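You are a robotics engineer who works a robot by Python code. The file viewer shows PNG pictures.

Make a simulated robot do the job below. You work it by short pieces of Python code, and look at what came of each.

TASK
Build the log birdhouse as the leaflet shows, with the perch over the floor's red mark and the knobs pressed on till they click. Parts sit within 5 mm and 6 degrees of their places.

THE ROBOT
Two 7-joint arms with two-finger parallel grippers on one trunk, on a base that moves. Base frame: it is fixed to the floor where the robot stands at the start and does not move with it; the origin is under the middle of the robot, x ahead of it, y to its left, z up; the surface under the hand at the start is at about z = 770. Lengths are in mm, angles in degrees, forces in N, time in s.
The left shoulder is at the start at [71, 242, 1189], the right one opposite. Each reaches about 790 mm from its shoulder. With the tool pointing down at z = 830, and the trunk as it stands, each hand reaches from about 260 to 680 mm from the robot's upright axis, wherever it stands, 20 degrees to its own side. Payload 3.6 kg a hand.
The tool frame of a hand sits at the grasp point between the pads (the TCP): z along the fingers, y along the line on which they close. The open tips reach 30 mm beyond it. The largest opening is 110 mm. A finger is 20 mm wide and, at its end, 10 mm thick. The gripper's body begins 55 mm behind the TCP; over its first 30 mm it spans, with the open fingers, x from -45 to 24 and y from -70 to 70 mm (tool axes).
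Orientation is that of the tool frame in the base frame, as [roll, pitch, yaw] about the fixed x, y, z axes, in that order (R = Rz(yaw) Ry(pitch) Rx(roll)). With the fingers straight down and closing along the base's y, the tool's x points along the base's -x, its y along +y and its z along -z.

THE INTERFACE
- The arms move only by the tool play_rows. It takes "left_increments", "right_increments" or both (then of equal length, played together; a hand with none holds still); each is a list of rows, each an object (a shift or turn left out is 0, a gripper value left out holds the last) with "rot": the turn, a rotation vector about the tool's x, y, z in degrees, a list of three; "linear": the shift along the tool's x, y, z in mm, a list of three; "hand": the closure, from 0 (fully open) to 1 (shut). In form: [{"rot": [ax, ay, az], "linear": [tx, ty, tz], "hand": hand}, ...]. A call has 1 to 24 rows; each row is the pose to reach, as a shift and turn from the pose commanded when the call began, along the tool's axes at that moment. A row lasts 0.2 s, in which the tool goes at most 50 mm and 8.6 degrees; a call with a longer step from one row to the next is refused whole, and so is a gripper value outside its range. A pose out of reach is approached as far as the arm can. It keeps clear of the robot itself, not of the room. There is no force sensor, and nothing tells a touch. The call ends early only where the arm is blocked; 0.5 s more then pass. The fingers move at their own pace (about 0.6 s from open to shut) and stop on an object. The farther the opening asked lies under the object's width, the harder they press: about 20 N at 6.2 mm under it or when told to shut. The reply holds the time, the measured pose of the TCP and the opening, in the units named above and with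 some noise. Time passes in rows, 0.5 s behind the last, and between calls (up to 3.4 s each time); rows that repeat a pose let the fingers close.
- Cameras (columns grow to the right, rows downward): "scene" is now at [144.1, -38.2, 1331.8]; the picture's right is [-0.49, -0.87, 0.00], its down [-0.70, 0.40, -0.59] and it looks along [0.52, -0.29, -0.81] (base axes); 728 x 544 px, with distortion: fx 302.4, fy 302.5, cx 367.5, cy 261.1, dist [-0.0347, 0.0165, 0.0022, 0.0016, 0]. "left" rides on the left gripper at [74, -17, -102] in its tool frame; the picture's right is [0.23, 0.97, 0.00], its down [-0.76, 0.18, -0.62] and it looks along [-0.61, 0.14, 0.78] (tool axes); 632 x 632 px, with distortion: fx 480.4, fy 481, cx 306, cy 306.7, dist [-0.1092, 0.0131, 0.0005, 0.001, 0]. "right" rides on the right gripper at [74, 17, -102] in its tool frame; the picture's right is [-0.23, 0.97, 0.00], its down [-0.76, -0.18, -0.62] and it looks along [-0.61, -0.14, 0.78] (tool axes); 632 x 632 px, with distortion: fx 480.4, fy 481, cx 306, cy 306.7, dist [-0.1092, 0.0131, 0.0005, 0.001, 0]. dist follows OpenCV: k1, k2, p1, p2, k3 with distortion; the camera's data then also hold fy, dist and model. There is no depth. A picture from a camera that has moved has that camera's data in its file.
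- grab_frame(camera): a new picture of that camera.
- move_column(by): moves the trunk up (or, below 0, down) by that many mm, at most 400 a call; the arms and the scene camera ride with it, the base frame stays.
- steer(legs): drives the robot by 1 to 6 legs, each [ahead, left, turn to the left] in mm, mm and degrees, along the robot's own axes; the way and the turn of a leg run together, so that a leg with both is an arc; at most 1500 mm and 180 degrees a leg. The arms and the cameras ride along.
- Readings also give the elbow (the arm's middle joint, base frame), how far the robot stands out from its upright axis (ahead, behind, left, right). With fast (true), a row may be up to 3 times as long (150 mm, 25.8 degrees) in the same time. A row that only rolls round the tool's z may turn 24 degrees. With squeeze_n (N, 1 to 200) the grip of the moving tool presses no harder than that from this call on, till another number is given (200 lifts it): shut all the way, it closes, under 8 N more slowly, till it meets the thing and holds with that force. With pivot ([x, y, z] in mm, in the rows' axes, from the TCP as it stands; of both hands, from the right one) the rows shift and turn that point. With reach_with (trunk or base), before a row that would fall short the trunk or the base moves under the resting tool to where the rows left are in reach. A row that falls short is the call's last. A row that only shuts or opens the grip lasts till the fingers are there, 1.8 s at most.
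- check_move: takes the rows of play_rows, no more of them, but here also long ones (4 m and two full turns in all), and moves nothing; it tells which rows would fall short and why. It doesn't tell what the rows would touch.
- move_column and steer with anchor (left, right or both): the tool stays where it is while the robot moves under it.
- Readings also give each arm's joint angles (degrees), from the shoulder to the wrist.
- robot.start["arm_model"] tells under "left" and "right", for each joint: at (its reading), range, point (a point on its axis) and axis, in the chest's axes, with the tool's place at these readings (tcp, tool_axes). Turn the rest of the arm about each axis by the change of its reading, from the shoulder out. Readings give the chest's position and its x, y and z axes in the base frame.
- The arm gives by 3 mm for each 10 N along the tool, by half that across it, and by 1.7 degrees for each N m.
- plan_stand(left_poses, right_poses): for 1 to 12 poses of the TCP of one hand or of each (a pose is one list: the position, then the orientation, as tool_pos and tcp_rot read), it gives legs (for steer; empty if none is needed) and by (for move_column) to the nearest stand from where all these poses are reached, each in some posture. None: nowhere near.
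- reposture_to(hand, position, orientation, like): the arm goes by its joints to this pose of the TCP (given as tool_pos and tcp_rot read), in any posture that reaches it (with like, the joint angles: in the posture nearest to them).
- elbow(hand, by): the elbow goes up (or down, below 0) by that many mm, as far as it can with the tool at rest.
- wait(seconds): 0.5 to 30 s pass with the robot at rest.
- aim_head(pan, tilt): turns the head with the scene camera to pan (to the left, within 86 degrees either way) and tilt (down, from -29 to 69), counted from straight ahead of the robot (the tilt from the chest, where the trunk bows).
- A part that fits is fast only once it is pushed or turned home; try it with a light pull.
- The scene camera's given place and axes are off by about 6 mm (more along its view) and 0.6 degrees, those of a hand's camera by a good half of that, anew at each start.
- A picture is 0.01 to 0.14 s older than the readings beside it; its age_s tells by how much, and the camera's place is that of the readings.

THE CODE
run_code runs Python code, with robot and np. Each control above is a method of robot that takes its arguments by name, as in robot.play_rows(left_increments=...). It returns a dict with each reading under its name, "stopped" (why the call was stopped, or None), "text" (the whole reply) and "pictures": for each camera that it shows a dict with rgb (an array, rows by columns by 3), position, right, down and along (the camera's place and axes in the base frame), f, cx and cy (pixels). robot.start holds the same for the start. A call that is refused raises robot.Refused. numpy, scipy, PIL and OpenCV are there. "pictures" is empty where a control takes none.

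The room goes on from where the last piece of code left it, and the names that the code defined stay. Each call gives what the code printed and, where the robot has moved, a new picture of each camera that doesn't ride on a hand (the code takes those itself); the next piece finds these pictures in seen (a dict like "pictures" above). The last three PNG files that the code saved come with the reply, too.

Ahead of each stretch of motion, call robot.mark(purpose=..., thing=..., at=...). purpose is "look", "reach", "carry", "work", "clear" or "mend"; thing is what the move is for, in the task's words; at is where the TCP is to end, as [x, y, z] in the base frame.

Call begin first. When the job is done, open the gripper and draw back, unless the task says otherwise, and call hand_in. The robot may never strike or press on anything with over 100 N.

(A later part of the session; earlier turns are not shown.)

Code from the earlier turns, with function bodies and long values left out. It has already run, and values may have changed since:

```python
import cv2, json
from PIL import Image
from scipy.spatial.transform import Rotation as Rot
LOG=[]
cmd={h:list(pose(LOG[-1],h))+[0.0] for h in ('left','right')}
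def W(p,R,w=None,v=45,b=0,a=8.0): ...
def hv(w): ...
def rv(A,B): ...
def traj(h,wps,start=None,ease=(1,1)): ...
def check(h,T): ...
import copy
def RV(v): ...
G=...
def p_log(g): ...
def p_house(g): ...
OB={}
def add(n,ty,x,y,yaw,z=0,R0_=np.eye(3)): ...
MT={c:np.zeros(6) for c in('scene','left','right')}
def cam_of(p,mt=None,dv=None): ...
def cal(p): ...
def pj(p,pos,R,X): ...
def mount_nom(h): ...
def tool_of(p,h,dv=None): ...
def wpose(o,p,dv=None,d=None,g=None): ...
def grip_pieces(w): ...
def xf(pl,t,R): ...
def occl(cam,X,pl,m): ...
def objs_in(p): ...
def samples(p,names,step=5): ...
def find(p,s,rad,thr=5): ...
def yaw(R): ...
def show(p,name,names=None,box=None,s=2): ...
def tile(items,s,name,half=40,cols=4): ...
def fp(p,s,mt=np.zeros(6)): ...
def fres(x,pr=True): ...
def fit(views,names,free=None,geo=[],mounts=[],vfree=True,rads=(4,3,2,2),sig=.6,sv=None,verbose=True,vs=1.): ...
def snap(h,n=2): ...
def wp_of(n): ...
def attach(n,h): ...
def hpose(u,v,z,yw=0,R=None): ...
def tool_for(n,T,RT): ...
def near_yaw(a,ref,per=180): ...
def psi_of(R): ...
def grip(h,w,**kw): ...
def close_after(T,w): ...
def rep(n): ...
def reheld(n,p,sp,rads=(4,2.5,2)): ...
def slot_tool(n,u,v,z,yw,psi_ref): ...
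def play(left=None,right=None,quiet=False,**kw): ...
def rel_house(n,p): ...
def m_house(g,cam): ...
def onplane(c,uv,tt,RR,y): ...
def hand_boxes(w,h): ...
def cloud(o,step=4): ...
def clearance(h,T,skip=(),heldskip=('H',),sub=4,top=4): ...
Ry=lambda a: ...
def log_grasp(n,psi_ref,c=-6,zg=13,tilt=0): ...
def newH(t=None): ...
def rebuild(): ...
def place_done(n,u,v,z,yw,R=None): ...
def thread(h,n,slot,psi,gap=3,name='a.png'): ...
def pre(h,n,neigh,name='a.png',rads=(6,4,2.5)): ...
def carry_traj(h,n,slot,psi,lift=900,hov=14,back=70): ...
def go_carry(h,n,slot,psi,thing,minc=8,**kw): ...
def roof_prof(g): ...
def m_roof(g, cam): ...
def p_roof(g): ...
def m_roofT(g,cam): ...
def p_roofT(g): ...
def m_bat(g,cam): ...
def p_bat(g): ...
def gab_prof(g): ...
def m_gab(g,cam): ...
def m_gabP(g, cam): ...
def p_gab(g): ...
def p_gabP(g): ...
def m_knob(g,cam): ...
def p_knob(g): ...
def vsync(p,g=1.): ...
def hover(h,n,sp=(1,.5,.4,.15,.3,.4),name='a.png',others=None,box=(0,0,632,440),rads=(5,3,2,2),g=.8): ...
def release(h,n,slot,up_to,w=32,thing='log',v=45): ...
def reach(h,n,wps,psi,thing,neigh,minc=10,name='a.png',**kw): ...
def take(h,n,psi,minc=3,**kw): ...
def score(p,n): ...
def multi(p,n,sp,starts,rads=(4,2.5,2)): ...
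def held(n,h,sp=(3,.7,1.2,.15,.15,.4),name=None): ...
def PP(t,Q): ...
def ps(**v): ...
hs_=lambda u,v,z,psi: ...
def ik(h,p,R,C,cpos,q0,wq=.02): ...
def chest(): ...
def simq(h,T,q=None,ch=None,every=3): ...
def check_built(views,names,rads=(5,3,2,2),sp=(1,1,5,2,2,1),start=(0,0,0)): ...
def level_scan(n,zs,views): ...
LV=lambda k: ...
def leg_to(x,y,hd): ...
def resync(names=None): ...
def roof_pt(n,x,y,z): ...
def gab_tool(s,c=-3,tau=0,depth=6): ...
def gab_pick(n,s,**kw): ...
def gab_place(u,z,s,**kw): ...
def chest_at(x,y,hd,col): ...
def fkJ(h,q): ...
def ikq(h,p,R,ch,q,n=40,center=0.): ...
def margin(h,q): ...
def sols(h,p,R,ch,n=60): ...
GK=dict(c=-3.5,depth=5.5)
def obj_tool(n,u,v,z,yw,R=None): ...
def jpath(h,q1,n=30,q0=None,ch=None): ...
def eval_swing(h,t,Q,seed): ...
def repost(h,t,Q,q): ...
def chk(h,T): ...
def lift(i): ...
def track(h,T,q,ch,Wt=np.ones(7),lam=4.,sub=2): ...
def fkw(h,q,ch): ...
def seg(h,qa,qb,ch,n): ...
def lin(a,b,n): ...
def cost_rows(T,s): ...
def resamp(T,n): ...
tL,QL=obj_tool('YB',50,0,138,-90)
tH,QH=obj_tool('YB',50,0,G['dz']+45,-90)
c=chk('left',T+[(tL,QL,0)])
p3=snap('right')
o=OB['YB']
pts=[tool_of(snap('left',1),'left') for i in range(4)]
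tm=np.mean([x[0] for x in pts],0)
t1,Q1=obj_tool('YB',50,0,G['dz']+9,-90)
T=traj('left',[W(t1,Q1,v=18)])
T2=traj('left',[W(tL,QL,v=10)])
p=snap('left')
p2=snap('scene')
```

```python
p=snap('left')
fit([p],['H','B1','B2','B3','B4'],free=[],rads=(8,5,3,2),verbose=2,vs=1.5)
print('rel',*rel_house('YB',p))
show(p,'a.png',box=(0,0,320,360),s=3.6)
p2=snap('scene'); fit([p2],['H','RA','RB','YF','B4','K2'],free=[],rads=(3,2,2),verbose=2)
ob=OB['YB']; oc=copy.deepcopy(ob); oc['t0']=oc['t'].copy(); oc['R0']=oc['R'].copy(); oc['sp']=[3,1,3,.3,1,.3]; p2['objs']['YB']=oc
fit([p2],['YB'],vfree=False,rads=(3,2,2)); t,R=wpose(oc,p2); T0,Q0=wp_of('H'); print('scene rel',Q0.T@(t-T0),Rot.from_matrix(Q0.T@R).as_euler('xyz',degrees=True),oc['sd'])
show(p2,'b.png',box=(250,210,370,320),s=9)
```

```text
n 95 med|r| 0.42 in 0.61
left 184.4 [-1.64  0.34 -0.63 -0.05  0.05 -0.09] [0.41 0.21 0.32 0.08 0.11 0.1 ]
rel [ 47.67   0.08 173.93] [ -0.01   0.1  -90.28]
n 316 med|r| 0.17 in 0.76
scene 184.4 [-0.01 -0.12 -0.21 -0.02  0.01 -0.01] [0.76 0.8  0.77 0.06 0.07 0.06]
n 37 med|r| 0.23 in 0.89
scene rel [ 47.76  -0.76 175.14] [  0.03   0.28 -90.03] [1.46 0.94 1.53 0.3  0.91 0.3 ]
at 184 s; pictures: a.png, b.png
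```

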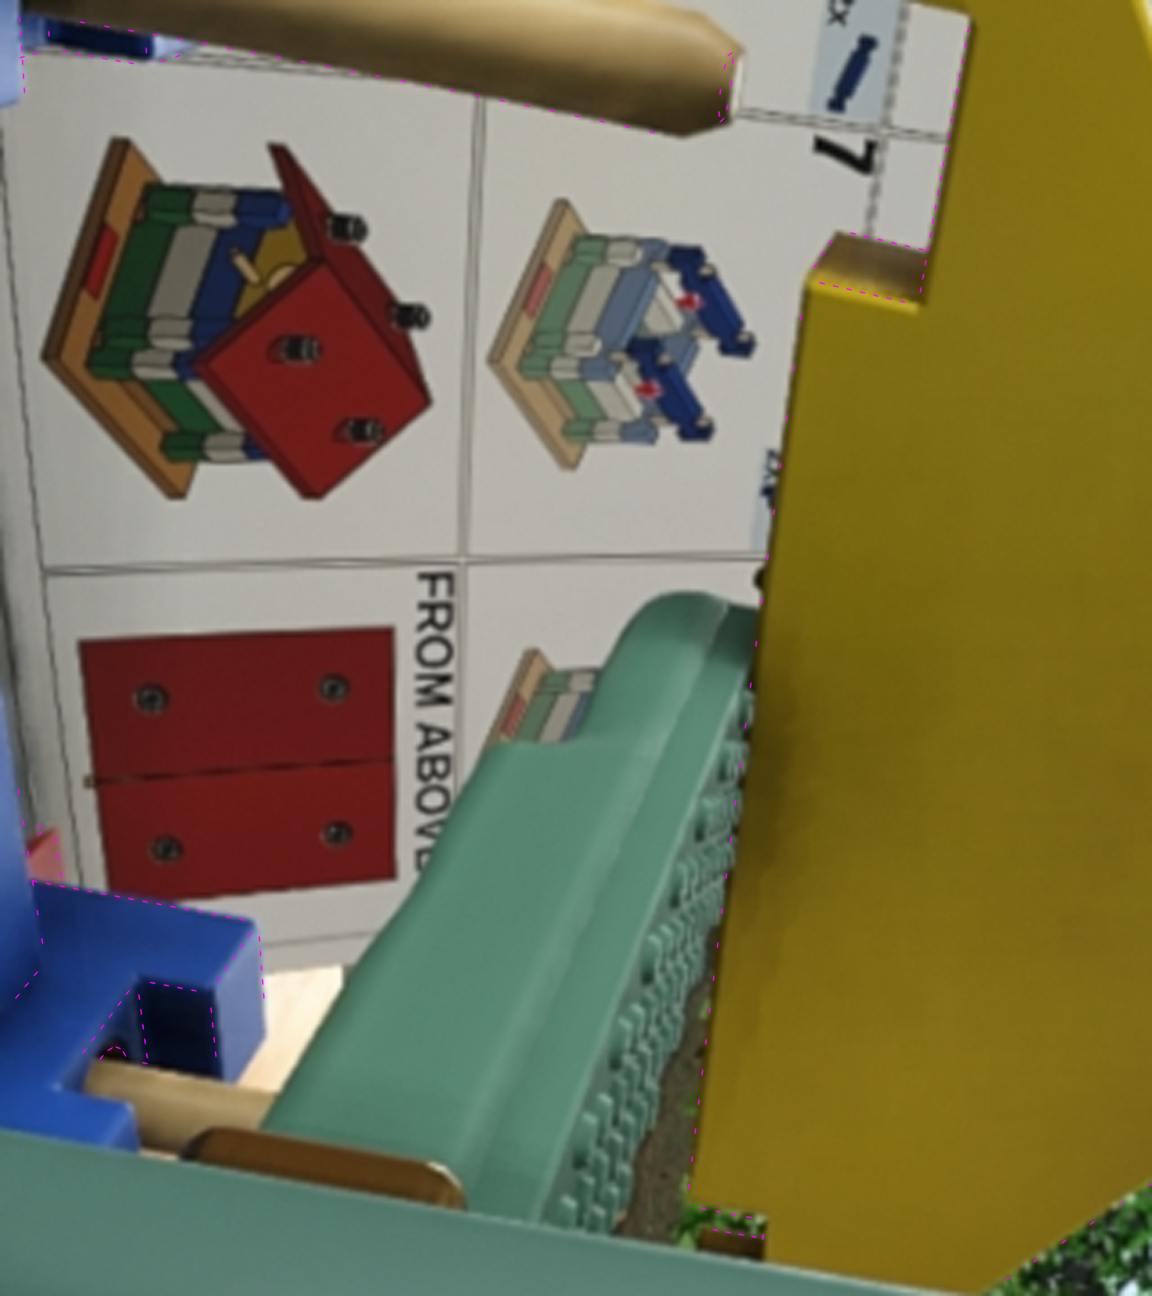

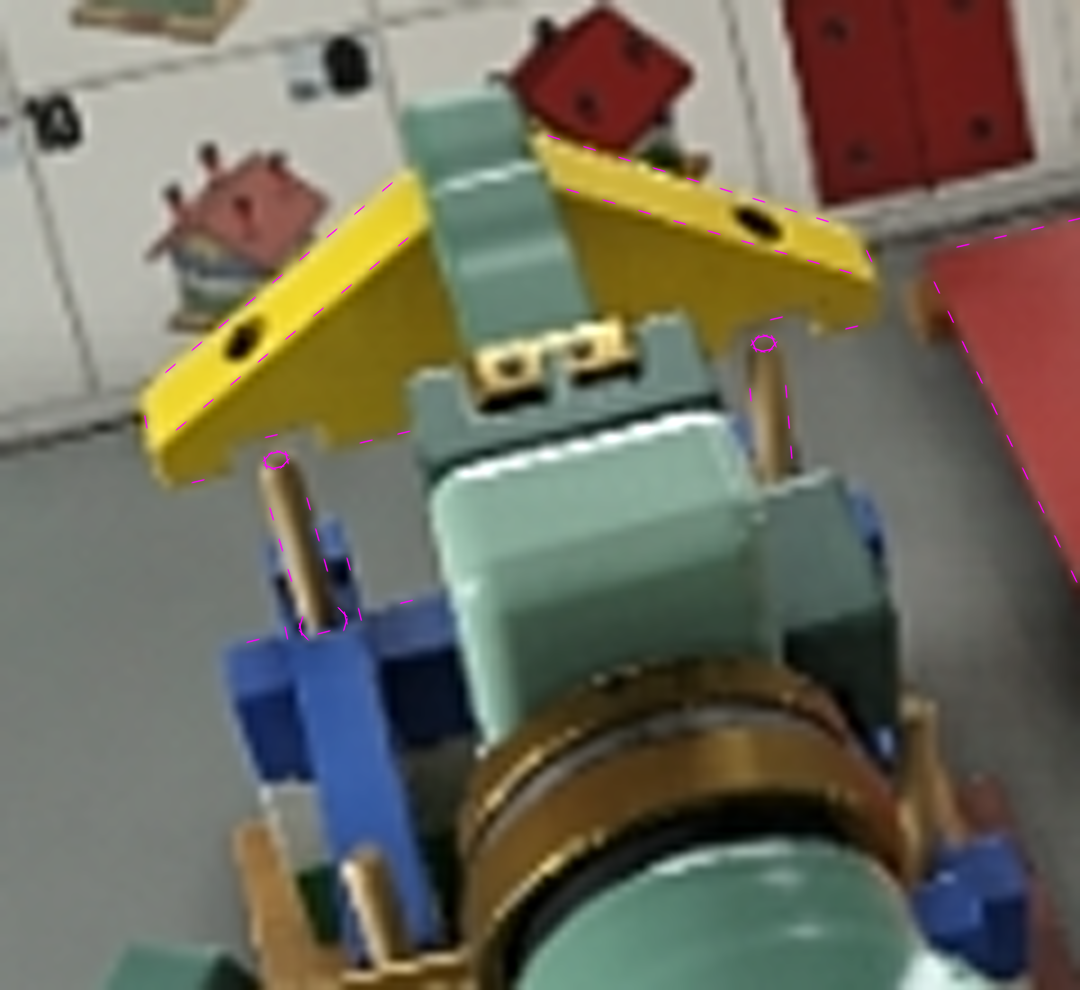

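```python
def P2(p,X):
    pos,R=cam_of(p,MT[p['cam']],p.get('dv',np.zeros(6))); return pj(p,pos,R,np.atleast_2d(X))[0]
def campos(p): return cam_of(p,MT[p['cam']],p.get('dv',np.zeros(6)))[0]
def dowel_lines(p,u,v,z0=115,z1=163.8,r=None,n=14):
    r=r or G['dr']; c=campos(p); out=[]
    a=hpose(u,v,0)[0]; d=(a-c); d[2]=0; d/=np.linalg.norm(d); s=np.array([-d[1],d[0],0])
    for sg in (1,-1): out.append(np.array([hpose(u,v,z)[0]+sg*r*s for z in np.linspace(z0,z1,n)]))
    out.append(np.array([hpose(u+2.1*np.cos(a_),v+2.1*np.sin(a_),G['dz'])[0] for a_ in np.linspace(0,6.28,8)]))
    return np.concatenate(out)
def dots(p,Xs,name,box,s,col=(255,0,255)):
    x0,y0,x1,y1=box; o=cv2.resize(p['rgb'][y0:y1,x0:x1],None,fx=s,fy=s,interpolation=cv2.INTER_CUBIC).copy()
    for u in P2(p,Xs):
        a=(u+.5-[x0,y0])*s
        if np.all(np.abs(a)<5000): cv2.circle(o,tuple((a*16).astype(int).tolist()),20,col,-1,cv2.LINE_AA,4)
    if name: Image.fromarray(o).save(name)
    return o
X=np.r_[dowel_lines(p,50,50),dowel_lines(p,50,-50)]
o1=dots(p,X,None,(0,240,140,340),8); o2=dots(p,X,None,(90,0,230,60),8); Image.fromarray(np.r_[o2,o1]).save('a.png')
t,R=wpose(OB['YB'],p)
def gab_holes(t,R):
    return np.array([t+R@np.array([sx*50+5*np.cos(a),5*np.sin(a),G['gh']-np.tan(np.radians(35))*abs(sx*50+5*np.cos(a))]) for sx in (1,-1) for a in np.linspace(0,6.28,12)])
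dots(p2,np.r_[gab_holes(t,R),dowel_lines(p2,50,50),dowel_lines(p2,50,-50)],'b.png',(260,215,355,290),12)
```

```text
at 184 s; pictures: a.png, b.png
```

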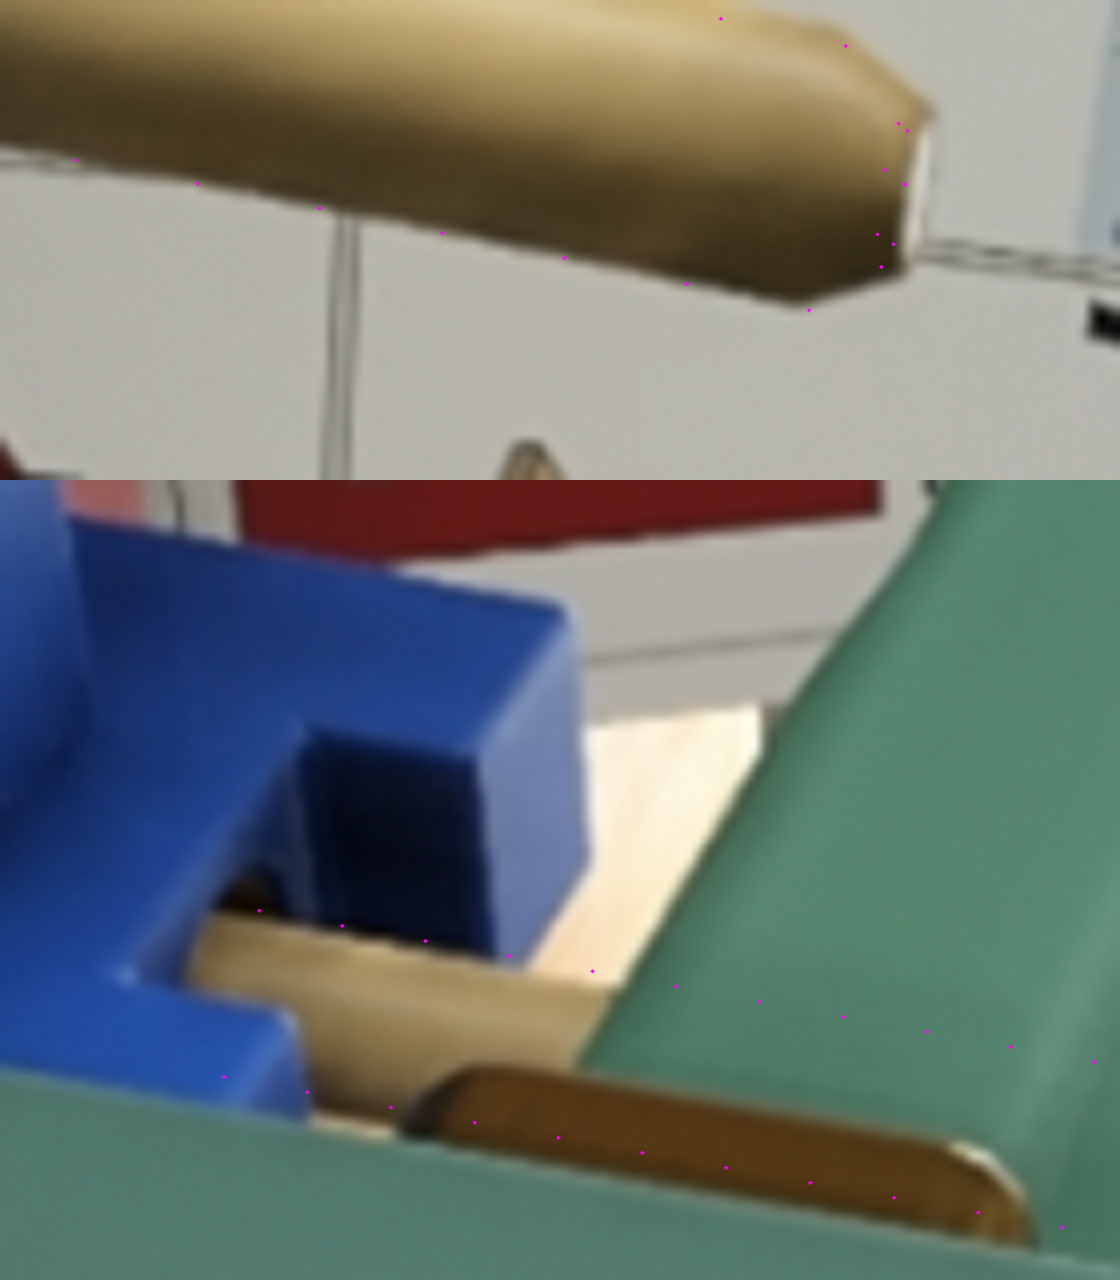

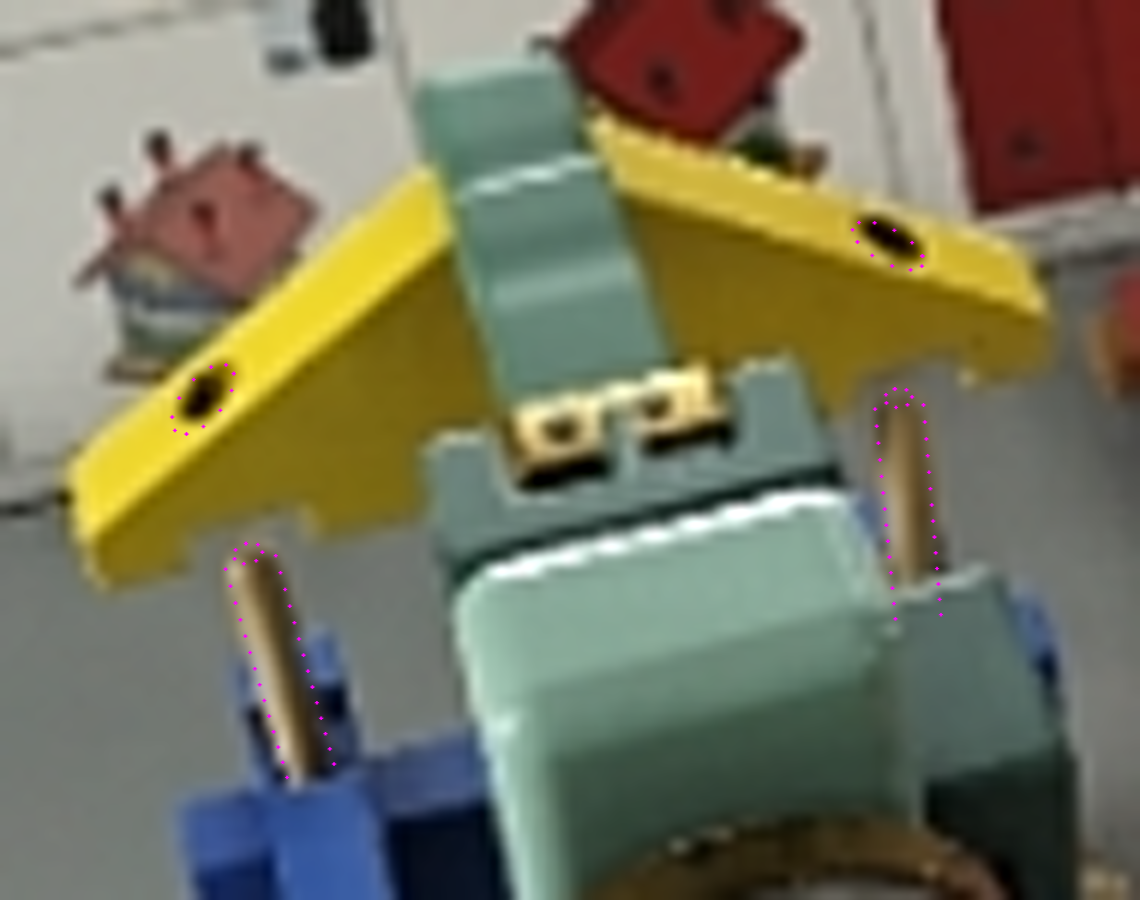

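```python
Hu=OB['H']['R'][:,0]; Hv=OB['H']['R'][:,1]
# sync the commanded pose to the measured one (gable at u 48.8, v -0.2, z 173.4)
tm,Rm=obj_tool('YB',48.8,-0.2,173.4,-90.2); print(tm-cmd['left'][0]); cmd['left'][0]=tm.copy(); cmd['left'][1]=Rm.copy()
t1,Q1=obj_tool('YB',50,0,164,-90); t2,_=obj_tool('YB',50,0,148,-90)
T=traj('left',[W(t1,Q1,v=8,b=2),W(t2,Q1,v=8)],ease=(0,0)); print(len(T),clearance('left',T))
play(left=T)
p=snap('left'); fit([p],['H','B1','B2','B3','B4'],free=[],rads=(8,5,3,2),verbose=2,vs=1.5); print('rel',*rel_house('YB',p)); show(p,'a.png',box=(0,0,632,440),s=2.3)
p2=snap('scene'); show(p2,'b.png',box=(220,190,400,380),s=6)
```

```text
[-1.19  0.11 -1.4 ]
4 [('H', (3.3, 'box', 3)), ('B1', (13.7, 'body', 3)), ('B4', (15.7, 'body', 3)), ('B3', (20.1, 'body', 2))]
185.6 left [ 580.55 -311.34  957.93] err [0.43 0.07 1.75] [ 0.23 -0.13 -0.23] grip 60.3 q [12.6, -1.3, -39.7, 105.4, -56.7, -73.4, -2.8]
n 94 med|r| 0.42 in 0.55
left 185.6 [-0.43 -0.15 -2.2   0.    0.11  0.02] [0.14 0.28 0.26 0.1  0.1  0.1 ]
rel [ 50.05  -0.01 147.36] [ -0.02   0.23 -90.2 ]
at 186 s; pictures: scene, a.png, b.png
```

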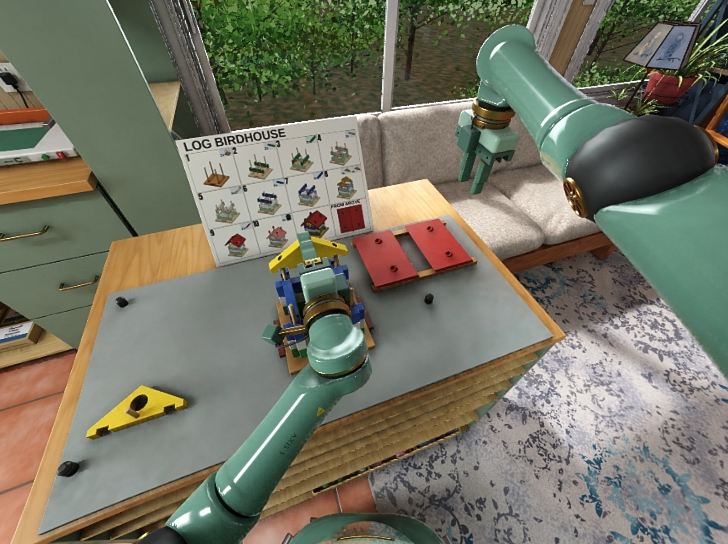

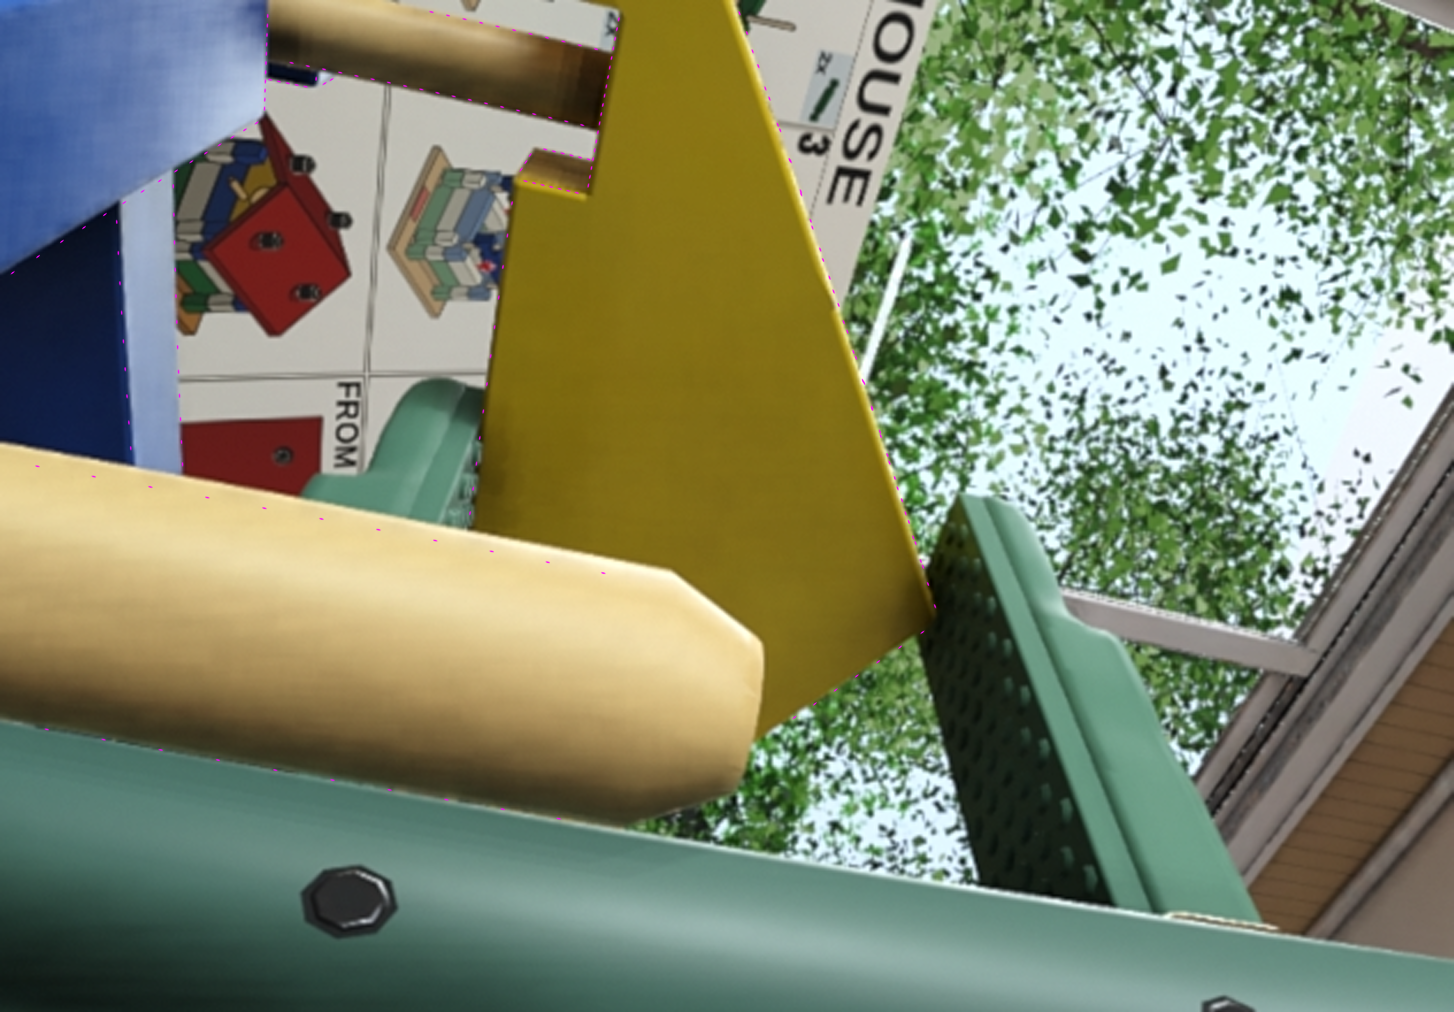

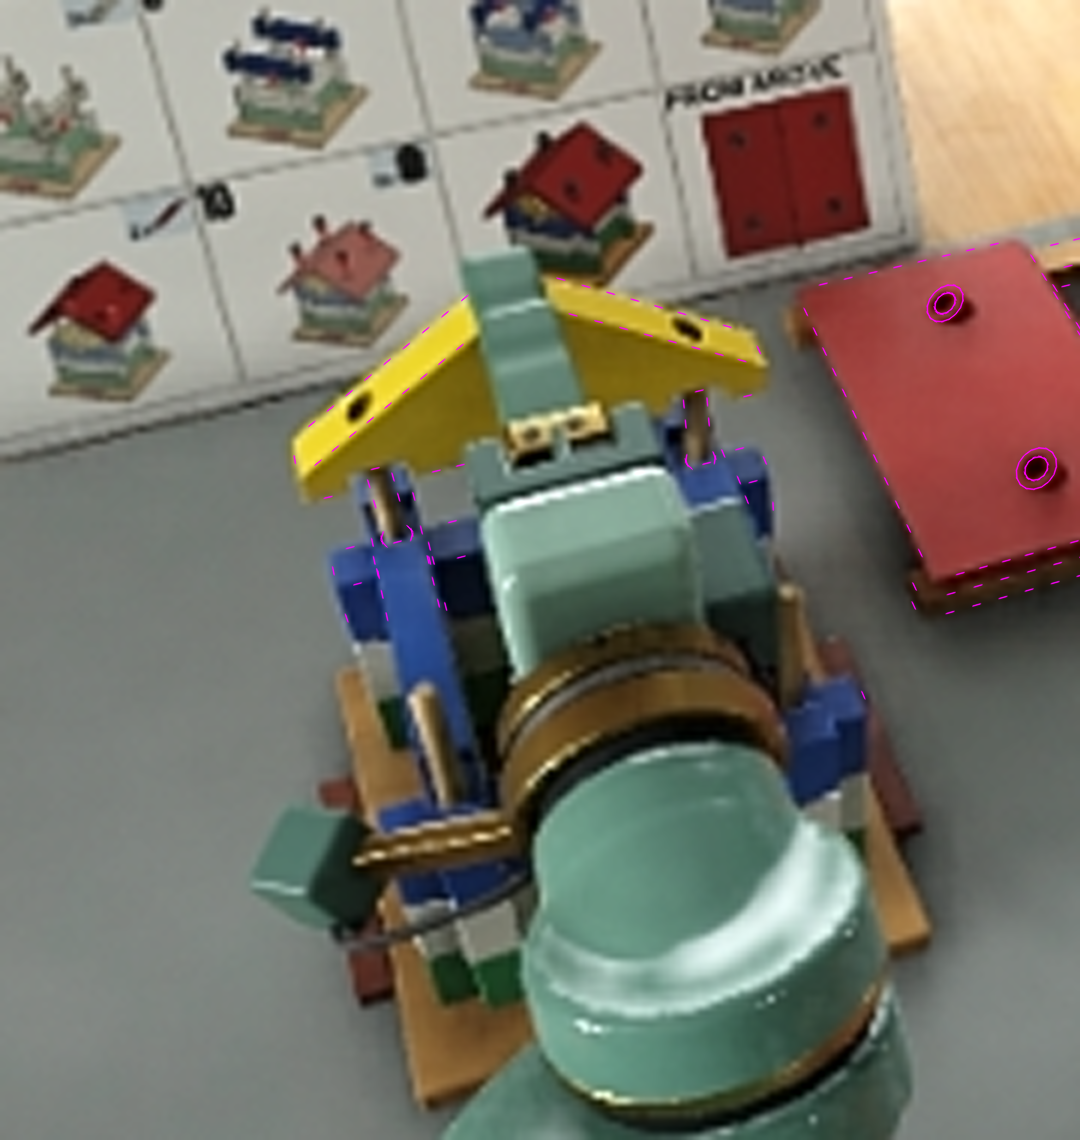

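```python
def pitch_about(t,Q,pt,ang):
    Rr=RV(Hv*ang); return pt+Rr@(t-pt),Rr@Q
def gab_release(zlow,pit,w,dzt=0,back=22,u=50,n='YB'):
    t,Q=obj_tool(n,u,0,zlow,-90)
    tip=t+Q[:,2]*22-np.array([0,0,w/2])
    t2,Q2=pitch_about(t,Q,tip,pit); t2=t2+[0,0,dzt]
    return (t,Q),(t2,Q2),(t2-back*Hu,Q2)
sv=OB['YB']; 
for zlow,pit,w,dzt in [(139,0,84,0),(139,6,96,0),(139,8,100,0),(139,8,84,-8),(139,10,84,-8),(139,10,90,-5)]:
    a,b,c=gab_release(zlow,pit,w,dzt)
    T=traj('left',[W(*a,v=10),W(*b,w=w,v=8,a=3),W(*c,v=10)])
    print(zlow,pit,w,dzt,'finger face z',zlow+30.4-w/2+dzt,clearance('left',T,heldskip=('H','B1','B2','B3','B4'),top=5))
```

```text
139 0 84 0 finger face z 127.4 [('H', (3.3, 'box', 0)), ('B1', (4.7, 'body', 1)), ('B2', (7.1, 'f4', 2)), ('B4', (8.6, 'cam', 4)), ('B3', (20.1, 'body', 0))]
139 6 96 0 finger face z 121.4 [('H', (3.3, 'box', 0)), ('B2', (4.1, 'f2', 5)), ('B1', (6.5, 'body', 1)), ('B4', (10.6, 'cam', 1)), ('B3', (20.1, 'body', 0))]
139 8 100 0 finger face z 119.4 [('B2', (1.9, 'f2', 5)), ('H', (3.3, 'box', 2)), ('B1', (7.0, 'f6', 6)), ('B4', (11.5, 'cam', 1)), ('B3', (20.1, 'body', 0))]
139 8 84 -8 finger face z 119.4 [('B2', (1.9, 'f2', 5)), ('H', (3.3, 'box', 1)), ('B1', (5.6, 'body', 1)), ('B4', (9.9, 'cam', 1)), ('B3', (20.1, 'body', 0))]
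139 10 84 -8 finger face z 119.4 [('B2', (1.9, 'f2', 6)), ('H', (3.3, 'box', 1)), ('B1', (5.8, 'body', 1)), ('B4', (10.0, 'cam', 1)), ('B3', (20.1, 'body', 0))]
139 10 90 -5 finger face z 119.4 [('B2', (1.9, 'f2', 6)), ('H', (3.3, 'box', 1)), ('B1', (6.2, 'body', 1)), ('B4', (10.4, 'cam', 1)), ('B3', (20.1, 'body', 0))]
at 186 s; pictures: none, as the robot has not moved
```

```python
a,b,c=gab_release(139,7,92,-2,back=24)
c=(c[0]+2*Hv,c[1])
T1=traj('left',[W(*a,v=7)],ease=(0,0))
T2=traj('left',[W(*b,w=92,v=6,a=2.2)],start=(a[0],a[1],cmd['left'][2]),ease=(0,0))
T3=traj('left',[W(*c,v=8)],start=(b[0],b[1],hv(92)),ease=(0,1))
print(len(T1),len(T2),len(T3),clearance('left',T1+T2+T3,heldskip=('H','B1','B2','B3','B4'),top=5)); ck=chk('left',T1+T2+T3); print(ck)
if 'every row' in ck:
    play(left=T1)
    robot.mark(purpose='clear',thing='plain gable',at=c[0].round().tolist())
    place_done('YB',50,0,108,-90)
    play(left=T2+T2[-1:]+T3)
    p=snap('left'); fit([p],['H','B1','B2','B3','B4'],free=[],rads=(8,5,3,2),verbose=2,vs=1.5); show(p,'a.png',box=(0,0,632,440),s=2.3)
    p2=snap('scene'); show(p2,'b.png',box=(220,190,400,380),s=6)
```

```text
2 4 4 [('H', (3.3, 'box', 2)), ('B2', (3.9, 'f2', 7)), ('B1', (4.7, 'body', 1)), ('B4', (8.6, 'cam', 1)), ('B3', (20.1, 'body', 0))]
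every row is in reach
186.2 left [ 580.43 -312.05  949.1 ] err [ 0.31 -0.64  1.92] [ 0.08 -0.02 -0.2 ] grip 60.3 q [12.2, -1.0, -39.7, 104.2, -57.8, -73.0, -1.1]
188.5 left [ 561.26 -306.17  947.74] err [-1.28 -0.04  0.22] [-0.04 -0.15  0.01] grip 91.6 q [8.9, -4.0, -39.0, 109.5, -51.5, -75.8, -8.7]
n 155 med|r| 0.42 in 0.65
left 188.5 [ 1.41 -0.84 -1.03 -0.01 -0.01  0.14] [0.13 0.12 0.21 0.08 0.08 0.04]
at 188 s; pictures: scene, a.png, b.png
```

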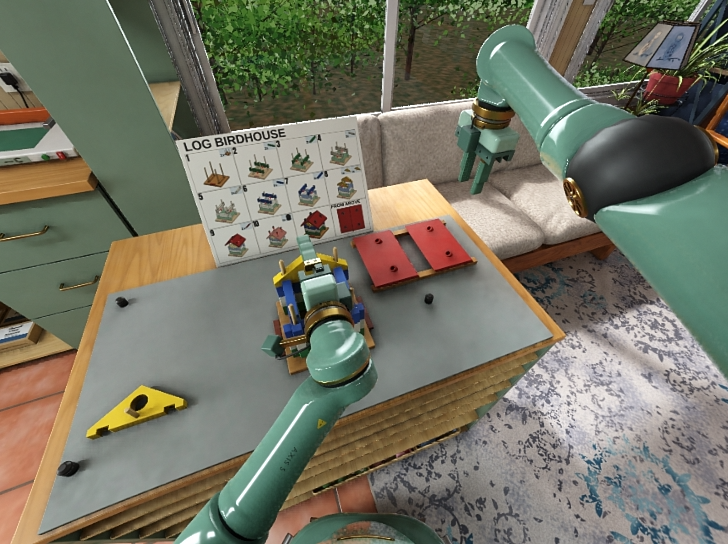

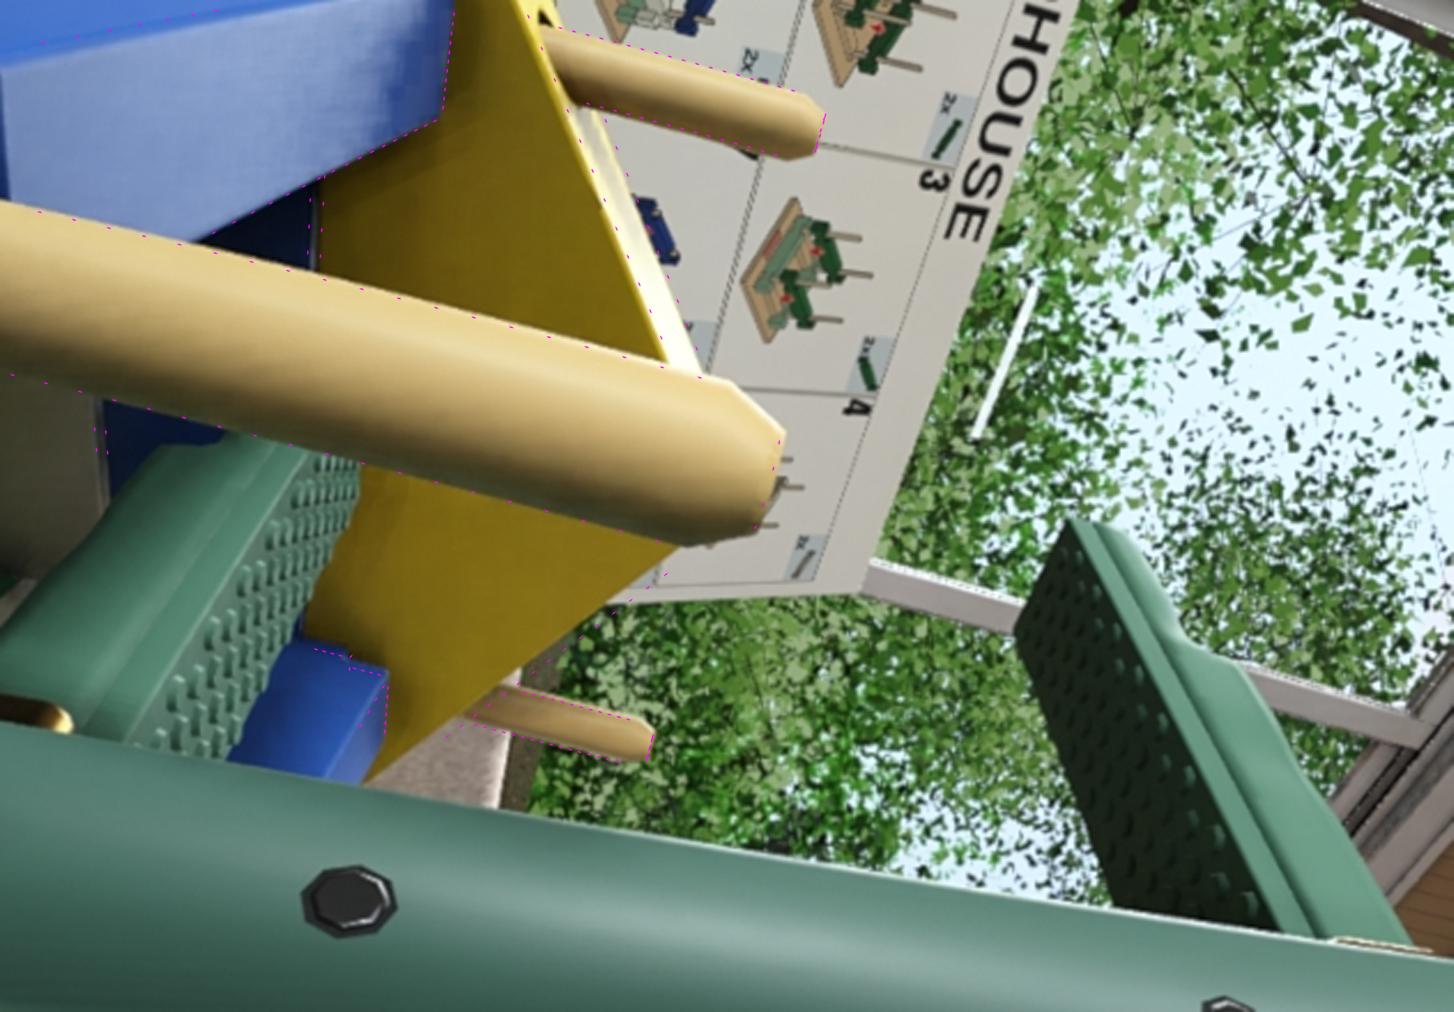

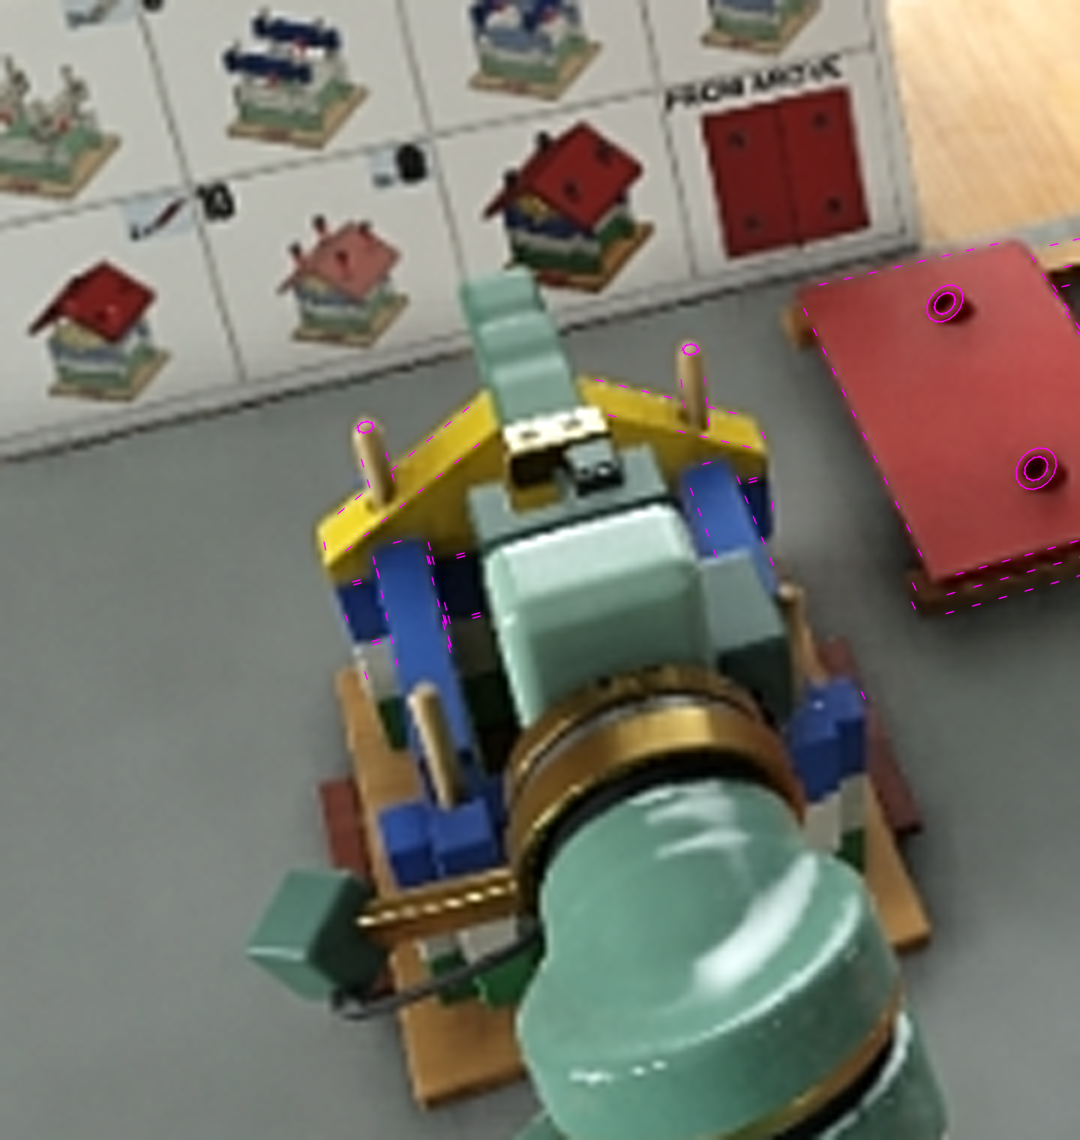

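```python
check_built([p],['YB']); vsync(p,.8)
tp,Qp=gab_pick('YF',1,**GK); print(tp,psi_of(Qp))
p0,Q0=cmd['left'][0].copy(),cmd['left'][1].copy()
def slerp(A,B,f): return A@Rot.from_rotvec(rv(A,B)*f).as_matrix()
up=p0+[0,0,85]-8*Hu
for mid,f in [(up+[-10,150,5],.5),(up+[0,170,0],.4),(up+[0,120,10],.6)]:
    T=traj('left',[W(up,Q0,w=80,v=30,b=22),W(mid,slerp(Q0,Qp,f),v=42,b=60),W(tp+[0,0,75],Qp,v=42)])
    print(len(T),clearance('left',T[3:] if False else T,top=4),check('left',T+[(tp,Qp,0)]))
    Q,E,EL=track('left',T,LOG[-1]['left_joint angles'],chest()); print(Q[-1].round(),E.max().round(1),EL[-1].round(),EL[:,2].min().round())
```

```text
YB [ 49.33  -0.27 107.78] [ -0.15  -0.2  -90.26] sd [0.53 0.34 0.16 0.46 0.86 0.83]
[565.9   36.58 810.34] -100.1991914092226
15 [('H', (4.8, 'box', 0)), ('B1', (10.7, 'f6', 0)), ('YB', (11.8, 'f2', 1)), ('B2', (13.3, 'f2', 0))] left hand would fall short: row 7, 8, 9, 10, 11, 12, 13, 14, 15, 16 (row 7: joint 4 at its end (1 is at the shoulder); short by 17.0 mm and 5.0 degrees; another posture of the arm reaches the last pose; with reach_with the robot looks for a place from which the rows are in reach)
[  42.  -21.   58.  128.   24. -162.  -76.] 76.1 [ 383. -135.  955.] 883.0
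15 [('H', (4.8, 'box', 0)), ('B1', (10.6, 'f6', 0)), ('YB', (12.0, 'f2', 1)), ('B2', (13.2, 'f2', 0))] left hand would fall short: row 6, 7, 8, 9, 10, 11, 12, 13, 14, 15, 16 (row 6: joint 4 at its end (1 is at the shoulder); short by 8.0 mm and 1.0 degrees; another posture of the arm reaches the last pose; with reach_with the robot looks for a place from which the rows are in reach)
[  42.  -21.   58.  128.   24. -162.  -76.] 61.0 [ 383. -135.  955.] 883.0
16 [('H', (4.8, 'box', 0)), ('B1', (10.8, 'f6', 0)), ('YB', (11.9, 'f2', 1)), ('B2', (13.3, 'f2', 0))] left hand would fall short: row 8, 9, 10, 11, 12, 13, 14, 15, 16, 17 (row 8: the arm would meet the robot's body; short by 11.0 mm and 4.0 degrees; another posture of the arm reaches the last pose; with reach_with the robot looks for a place from which the rows are in reach)
[  42.  -21.   58.  128.   24. -162.  -76.] 96.7 [ 383. -135.  955.] 883.0
at 188 s; pictures: scene
```

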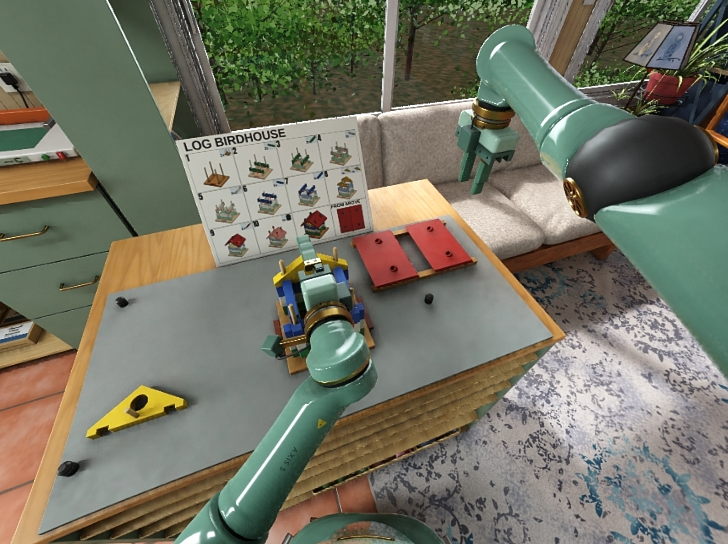

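```python
ch=chest(); q0=np.array(LOG[-1]['left_joint angles'])
Tup=traj('left',[W(up,Q0,w=80,v=30)]); Qs,E,EL=track('left',Tup,q0,ch); qup=Qs[-1]; print(qup.round(),EL[-1].round())
hov=tp+[0,0,75]
for s in (1,-1):
    t_,Q_=gab_pick('YF',s,**GK)
    for q,el in sols('left',t_+[0,0,75],Q_,ch,30): print(s,q.round(),el.round(),round(margin('left',q)))
qh,e,el=ikq('left',hov,Qp,ch,[51,82,-79,120,86,-76,-5]); print(qh.round(),e,el)
TJ,els=jpath('left',qh,24,q0=qup)
for i in range(1,24,2): print(TJ[i][0].round(),(TJ[i][1][:,2]*100).round(),(qup+(qh-qup)*(i+1)/24).round(),els[i].round())
print(clearance('left',Tup+TJ,top=5))
print(check('left',Tup[-1:]+TJ+[(tp,Qp,0)]))
```

```text
[ 13. -10. -39. 120. -45. -82. -24.] [275. -52. 891.]
1 [  -1.   83.  -12.  128. -138.   95.  122.] [ 447.  293. 1138.] 16
1 [  88.   88. -104.  128. -131.   86.  128.] [ 460.  288. 1172.] 16
1 [  -6.   65.    3.  128.  104. -120.    4.] [ 413.  282. 1053.] 16
1 [-28. 101.   6. 128.  97. -72.  -4.] [ 478.  272. 1219.] 16
1 [  88.   88. -104.  128.   98.  -86.   -2.] [ 460.  288. 1172.] 16
1 [ -1.  43.  12. 128. 160. 159.  60.] [377. 225. 962.] 4
-1 [ -32.  103.    9.  128. -122.   71.  -42.] [ 486.  265. 1224.] 16
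-1 [   7.   82.  -20.  128. -138.   96.  -57.] [ 451.  289. 1134.] 16
[ 58.  88. -74. 128.  99. -87.  -2.] 0.2533751151136718 [ 458.35  289.06 1167.62]
[ 556. -322. 1017.] [ 94. -32. -14.] [ 16.  -2. -42. 120. -33. -83. -22.] [314. -25. 887.]
[ 557. -331.  998.] [ 88. -45. -19.] [ 20.   7. -45. 121. -21. -83. -20.] [353.   2. 890.]
[ 560. -331.  974.] [ 81. -53. -26.] [ 24.  15. -48. 122.  -9. -83. -18.] [389.  31. 900.]
[ 564. -320.  947.] [ 73. -57. -37.] [ 28.  23. -51. 122.   3. -84. -16.] [423.  61. 917.]
[ 571. -298.  920.] [ 66. -57. -49.] [ 31.  31. -54. 123.  15. -84. -15.] [452.  91. 940.]
[ 580. -265.  895.] [ 59. -53. -61.] [ 35.  39. -57. 124.  27. -85. -13.] [475. 121. 968.]
[ 589. -223.  876.] [ 52. -45. -73.] [ 39.  47. -59. 125.  39. -85. -11.] [492. 152. 999.]
[ 596. -172.  863.] [ 44. -34. -83.] [ 43.  56. -62. 125.  51. -85.  -9.] [ 501.  182. 1033.]
[ 599. -118.  858.] [ 36. -23. -91.] [ 47.  64. -65. 126.  63. -86.  -7.] [ 502.  211. 1068.]
[595. -62. 860.] [ 25. -12. -96.] [ 50.  72. -68. 127.  75. -86.  -6.] [ 496.  239. 1103.]
[584. -10. 870.] [ 13.  -4. -99.] [ 54.  80. -71. 127.  87. -86.  -4.] [ 481.  265. 1137.]
[566.  36. 886.] [  -0.   -0. -100.] [ 58.  88. -74. 128.  99. -87.  -2.] [ 458.  289. 1168.]
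[('H', (-22.2, 'body', 13)), ('W4', (-7.0, 'f4', 14)), ('B4', (-6.9, 'f4', 13)), ('YB', (-4.9, 'f1', 18)), ('B1', (-4.6, 'f6', 15))]
every row is in reach
at 188 s; pictures: scene
```

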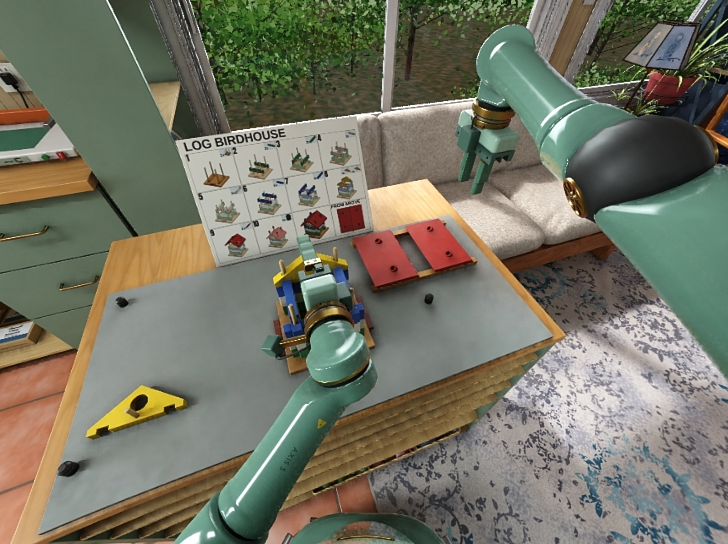

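```python
Qm_dir=slerp(Q0,Qp,.5)
res=[]
for k in (1,.75,.5):
  for mid in ([560,-230,1010],[570,-170,1000],[590,-140,990]):
    for i_ in (9,12):
        Qm=slerp(slerp(Q0,Qp,(i_+1)/24),TJ[i_][1],k)
        T=traj('left',[W(up,Q0,w=80,v=30,b=22),W(mid,Qm,v=42,b=60),W(hov,Qp,v=42)])
        Q,E,EL=track('left',T,q0,ch); c=clearance('left',T[:],top=6,sub=2)
        cmd_s=cmd['left']; cmd['left']=list(T[3]); c2=clearance('left',T[4:],top=2,sub=2); cmd['left']=cmd_s
        print(k,mid,i_,len(T),c2,Q[-1].round(),E.max().round(1),'minel',EL[:,2].min().round(),check('left',T+[(tp,Qp,0)])[:70])
```

```text
1 [560, -230, 1010] 9 17 [('H', (22.0, 'f4', 2)), ('YF', (30.5, 'f2', 12))] [  42.  -21.   58.  128.   24. -162.  -76.] 71.5 minel 880.0 left hand would fall short: row 8, 9, 10, 11, 12, 13, 14, 15, 16, 17, 
1 [560, -230, 1010] 12 17 [('H', (20.8, 'f4', 3)), ('YF', (30.5, 'f2', 12))] [  42.  -21.   58.  128.   24. -162.  -76.] 87.8 minel 883.0 left hand would fall short: row 9, 10, 11, 12, 13 (row 9: joint 4 at i
1 [570, -170, 1000] 9 17 [('H', (24.6, 'f4', 1)), ('YF', (30.5, 'f2', 12))] [  -1.   44.   12.  128.  118. -156.   18.] 50.9 minel 878.0 left hand would fall short: row 7, 8, 9, 10, 11, 12, 13, 14, 15, 16, 1
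1 [570, -170, 1000] 12 17 [('H', (25.2, 'f4', 1)), ('YF', (30.5, 'f2', 12))] [  42.  -21.   58.  128.   24. -162.  -76.] 81.5 minel 882.0 left hand would fall short: row 7, 8, 9, 10, 11, 12, 13, 14, 15, 16, 1
1 [590, -140, 990] 9 17 [('H', (24.9, 'f6', 0)), ('YF', (30.5, 'f2', 12))] [  -2.   50.    9.  128.  112. -145.   12.] 39.4 minel 878.0 left hand would fall short: row 6, 7, 8, 9, 10, 11, 12, 13, 14, 15, 16
1 [590, -140, 990] 12 17 [('H', (26.0, 'f6', 1)), ('YF', (30.5, 'f2', 12))] [  -1.   45.   11.  128.  117. -155.   17.] 23.6 minel 880.0 left hand would fall short: row 7, 8, 9, 10, 11, 12, 13, 14, 15, 16, 1
0.75 [560, -230, 1010] 9 16 [('H', (21.5, 'f4', 2)), ('YF', (30.5, 'f2', 11))] [  42.  -21.   58.  128.   24. -162.  -76.] 66.3 minel 883.0 left hand would fall short: row 8, 9, 10, 11, 12, 13, 14, 15, 16, 17 (
0.75 [560, -230, 1010] 12 16 [('H', (19.7, 'f4', 3)), ('YF', (30.5, 'f2', 11))] [  42.  -21.   58.  128.   24. -162.  -76.] 81.2 minel 883.0 every row is in reach
0.75 [570, -170, 1000] 9 16 [('H', (24.2, 'f4', 1)), ('YF', (30.5, 'f2', 11))] [  42.  -21.   58.  128.   24. -162.  -76.] 59.3 minel 878.0 left hand would fall short: row 6, 7, 8, 9, 10, 11, 12, 13, 14, 15, 16
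0.75 [570, -170, 1000] 12 16 [('H', (25.0, 'f4', 1)), ('YF', (30.5, 'f2', 11))] [  42.  -21.   58.  128.   24. -162.  -76.] 76.1 minel 883.0 left hand would fall short: row 7, 8, 9, 10, 11, 12, 13, 14, 15, 16, 1
0.75 [590, -140, 990] 9 16 [('H', (24.4, 'f6', 0)), ('YF', (30.5, 'f2', 11))] [  -1.   44.   12.  128.  118. -157.   18.] 40.4 minel 878.0 left hand would fall short: row 6, 7, 8, 9, 10, 11, 12, 13, 14, 15, 16
0.75 [590, -140, 990] 12 16 [('H', (26.5, 'f4', 1)), ('YF', (30.5, 'f2', 11))] [  42.  -21.   58.  128.   24. -162.  -76.] 64.6 minel 883.0 left hand would fall short: row 7, 8, 9, 10, 11, 12, 13, 14, 15, 16, 1
0.5 [560, -230, 1010] 9 15 [('H', (19.5, 'f4', 2)), ('YF', (30.5, 'f2', 10))] [  42.  -21.   58.  128.   24. -162.  -76.] 65.5 minel 883.0 left hand would fall short: row 8, 9, 10, 11, 12, 13, 14, 15, 16 (row 
0.5 [560, -230, 1010] 12 16 [('H', (18.6, 'f4', 3)), ('YF', (30.5, 'f2', 11))] [  42.  -21.   58.  128.   24. -162.  -76.] 77.2 minel 883.0 every row is in reach
0.5 [570, -170, 1000] 9 15 [('H', (24.9, 'f4', 1)), ('YF', (30.5, 'f2', 10))] [  42.  -21.   58.  128.   24. -162.  -76.] 57.7 minel 883.0 left hand would fall short: row 6, 7, 8, 9, 10, 11, 12, 13, 14, 15, 16
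0.5 [570, -170, 1000] 12 15 [('H', (24.8, 'f4', 1)), ('YF', (30.5, 'f2', 10))] [  42.  -21.   58.  128.   24. -162.  -76.] 68.0 minel 883.0 left hand would fall short: row 7, 8, 9, 10, 11, 12, 13, 14, 15, 16 (r
0.5 [590, -140, 990] 9 15 [('H', (24.5, 'f6', 0)), ('YF', (30.5, 'f2', 10))] [  42.  -21.   58.  128.   24. -162.  -76.] 48.9 minel 880.0 left hand would fall short: row 6, 7, 8, 9, 10, 11, 12, 13, 14, 15, 16
0.5 [590, -140, 990] 12 15 [('H', (26.7, 'f4', 1)), ('YF', (30.5, 'f2', 10))] [  42.  -21.   58.  128.   24. -162.  -76.] 57.4 minel 883.0 left hand would fall short: row 7, 8, 9, 10, 11, 12, 13, 14, 15, 16 (r
at 188 s; pictures: scene
```

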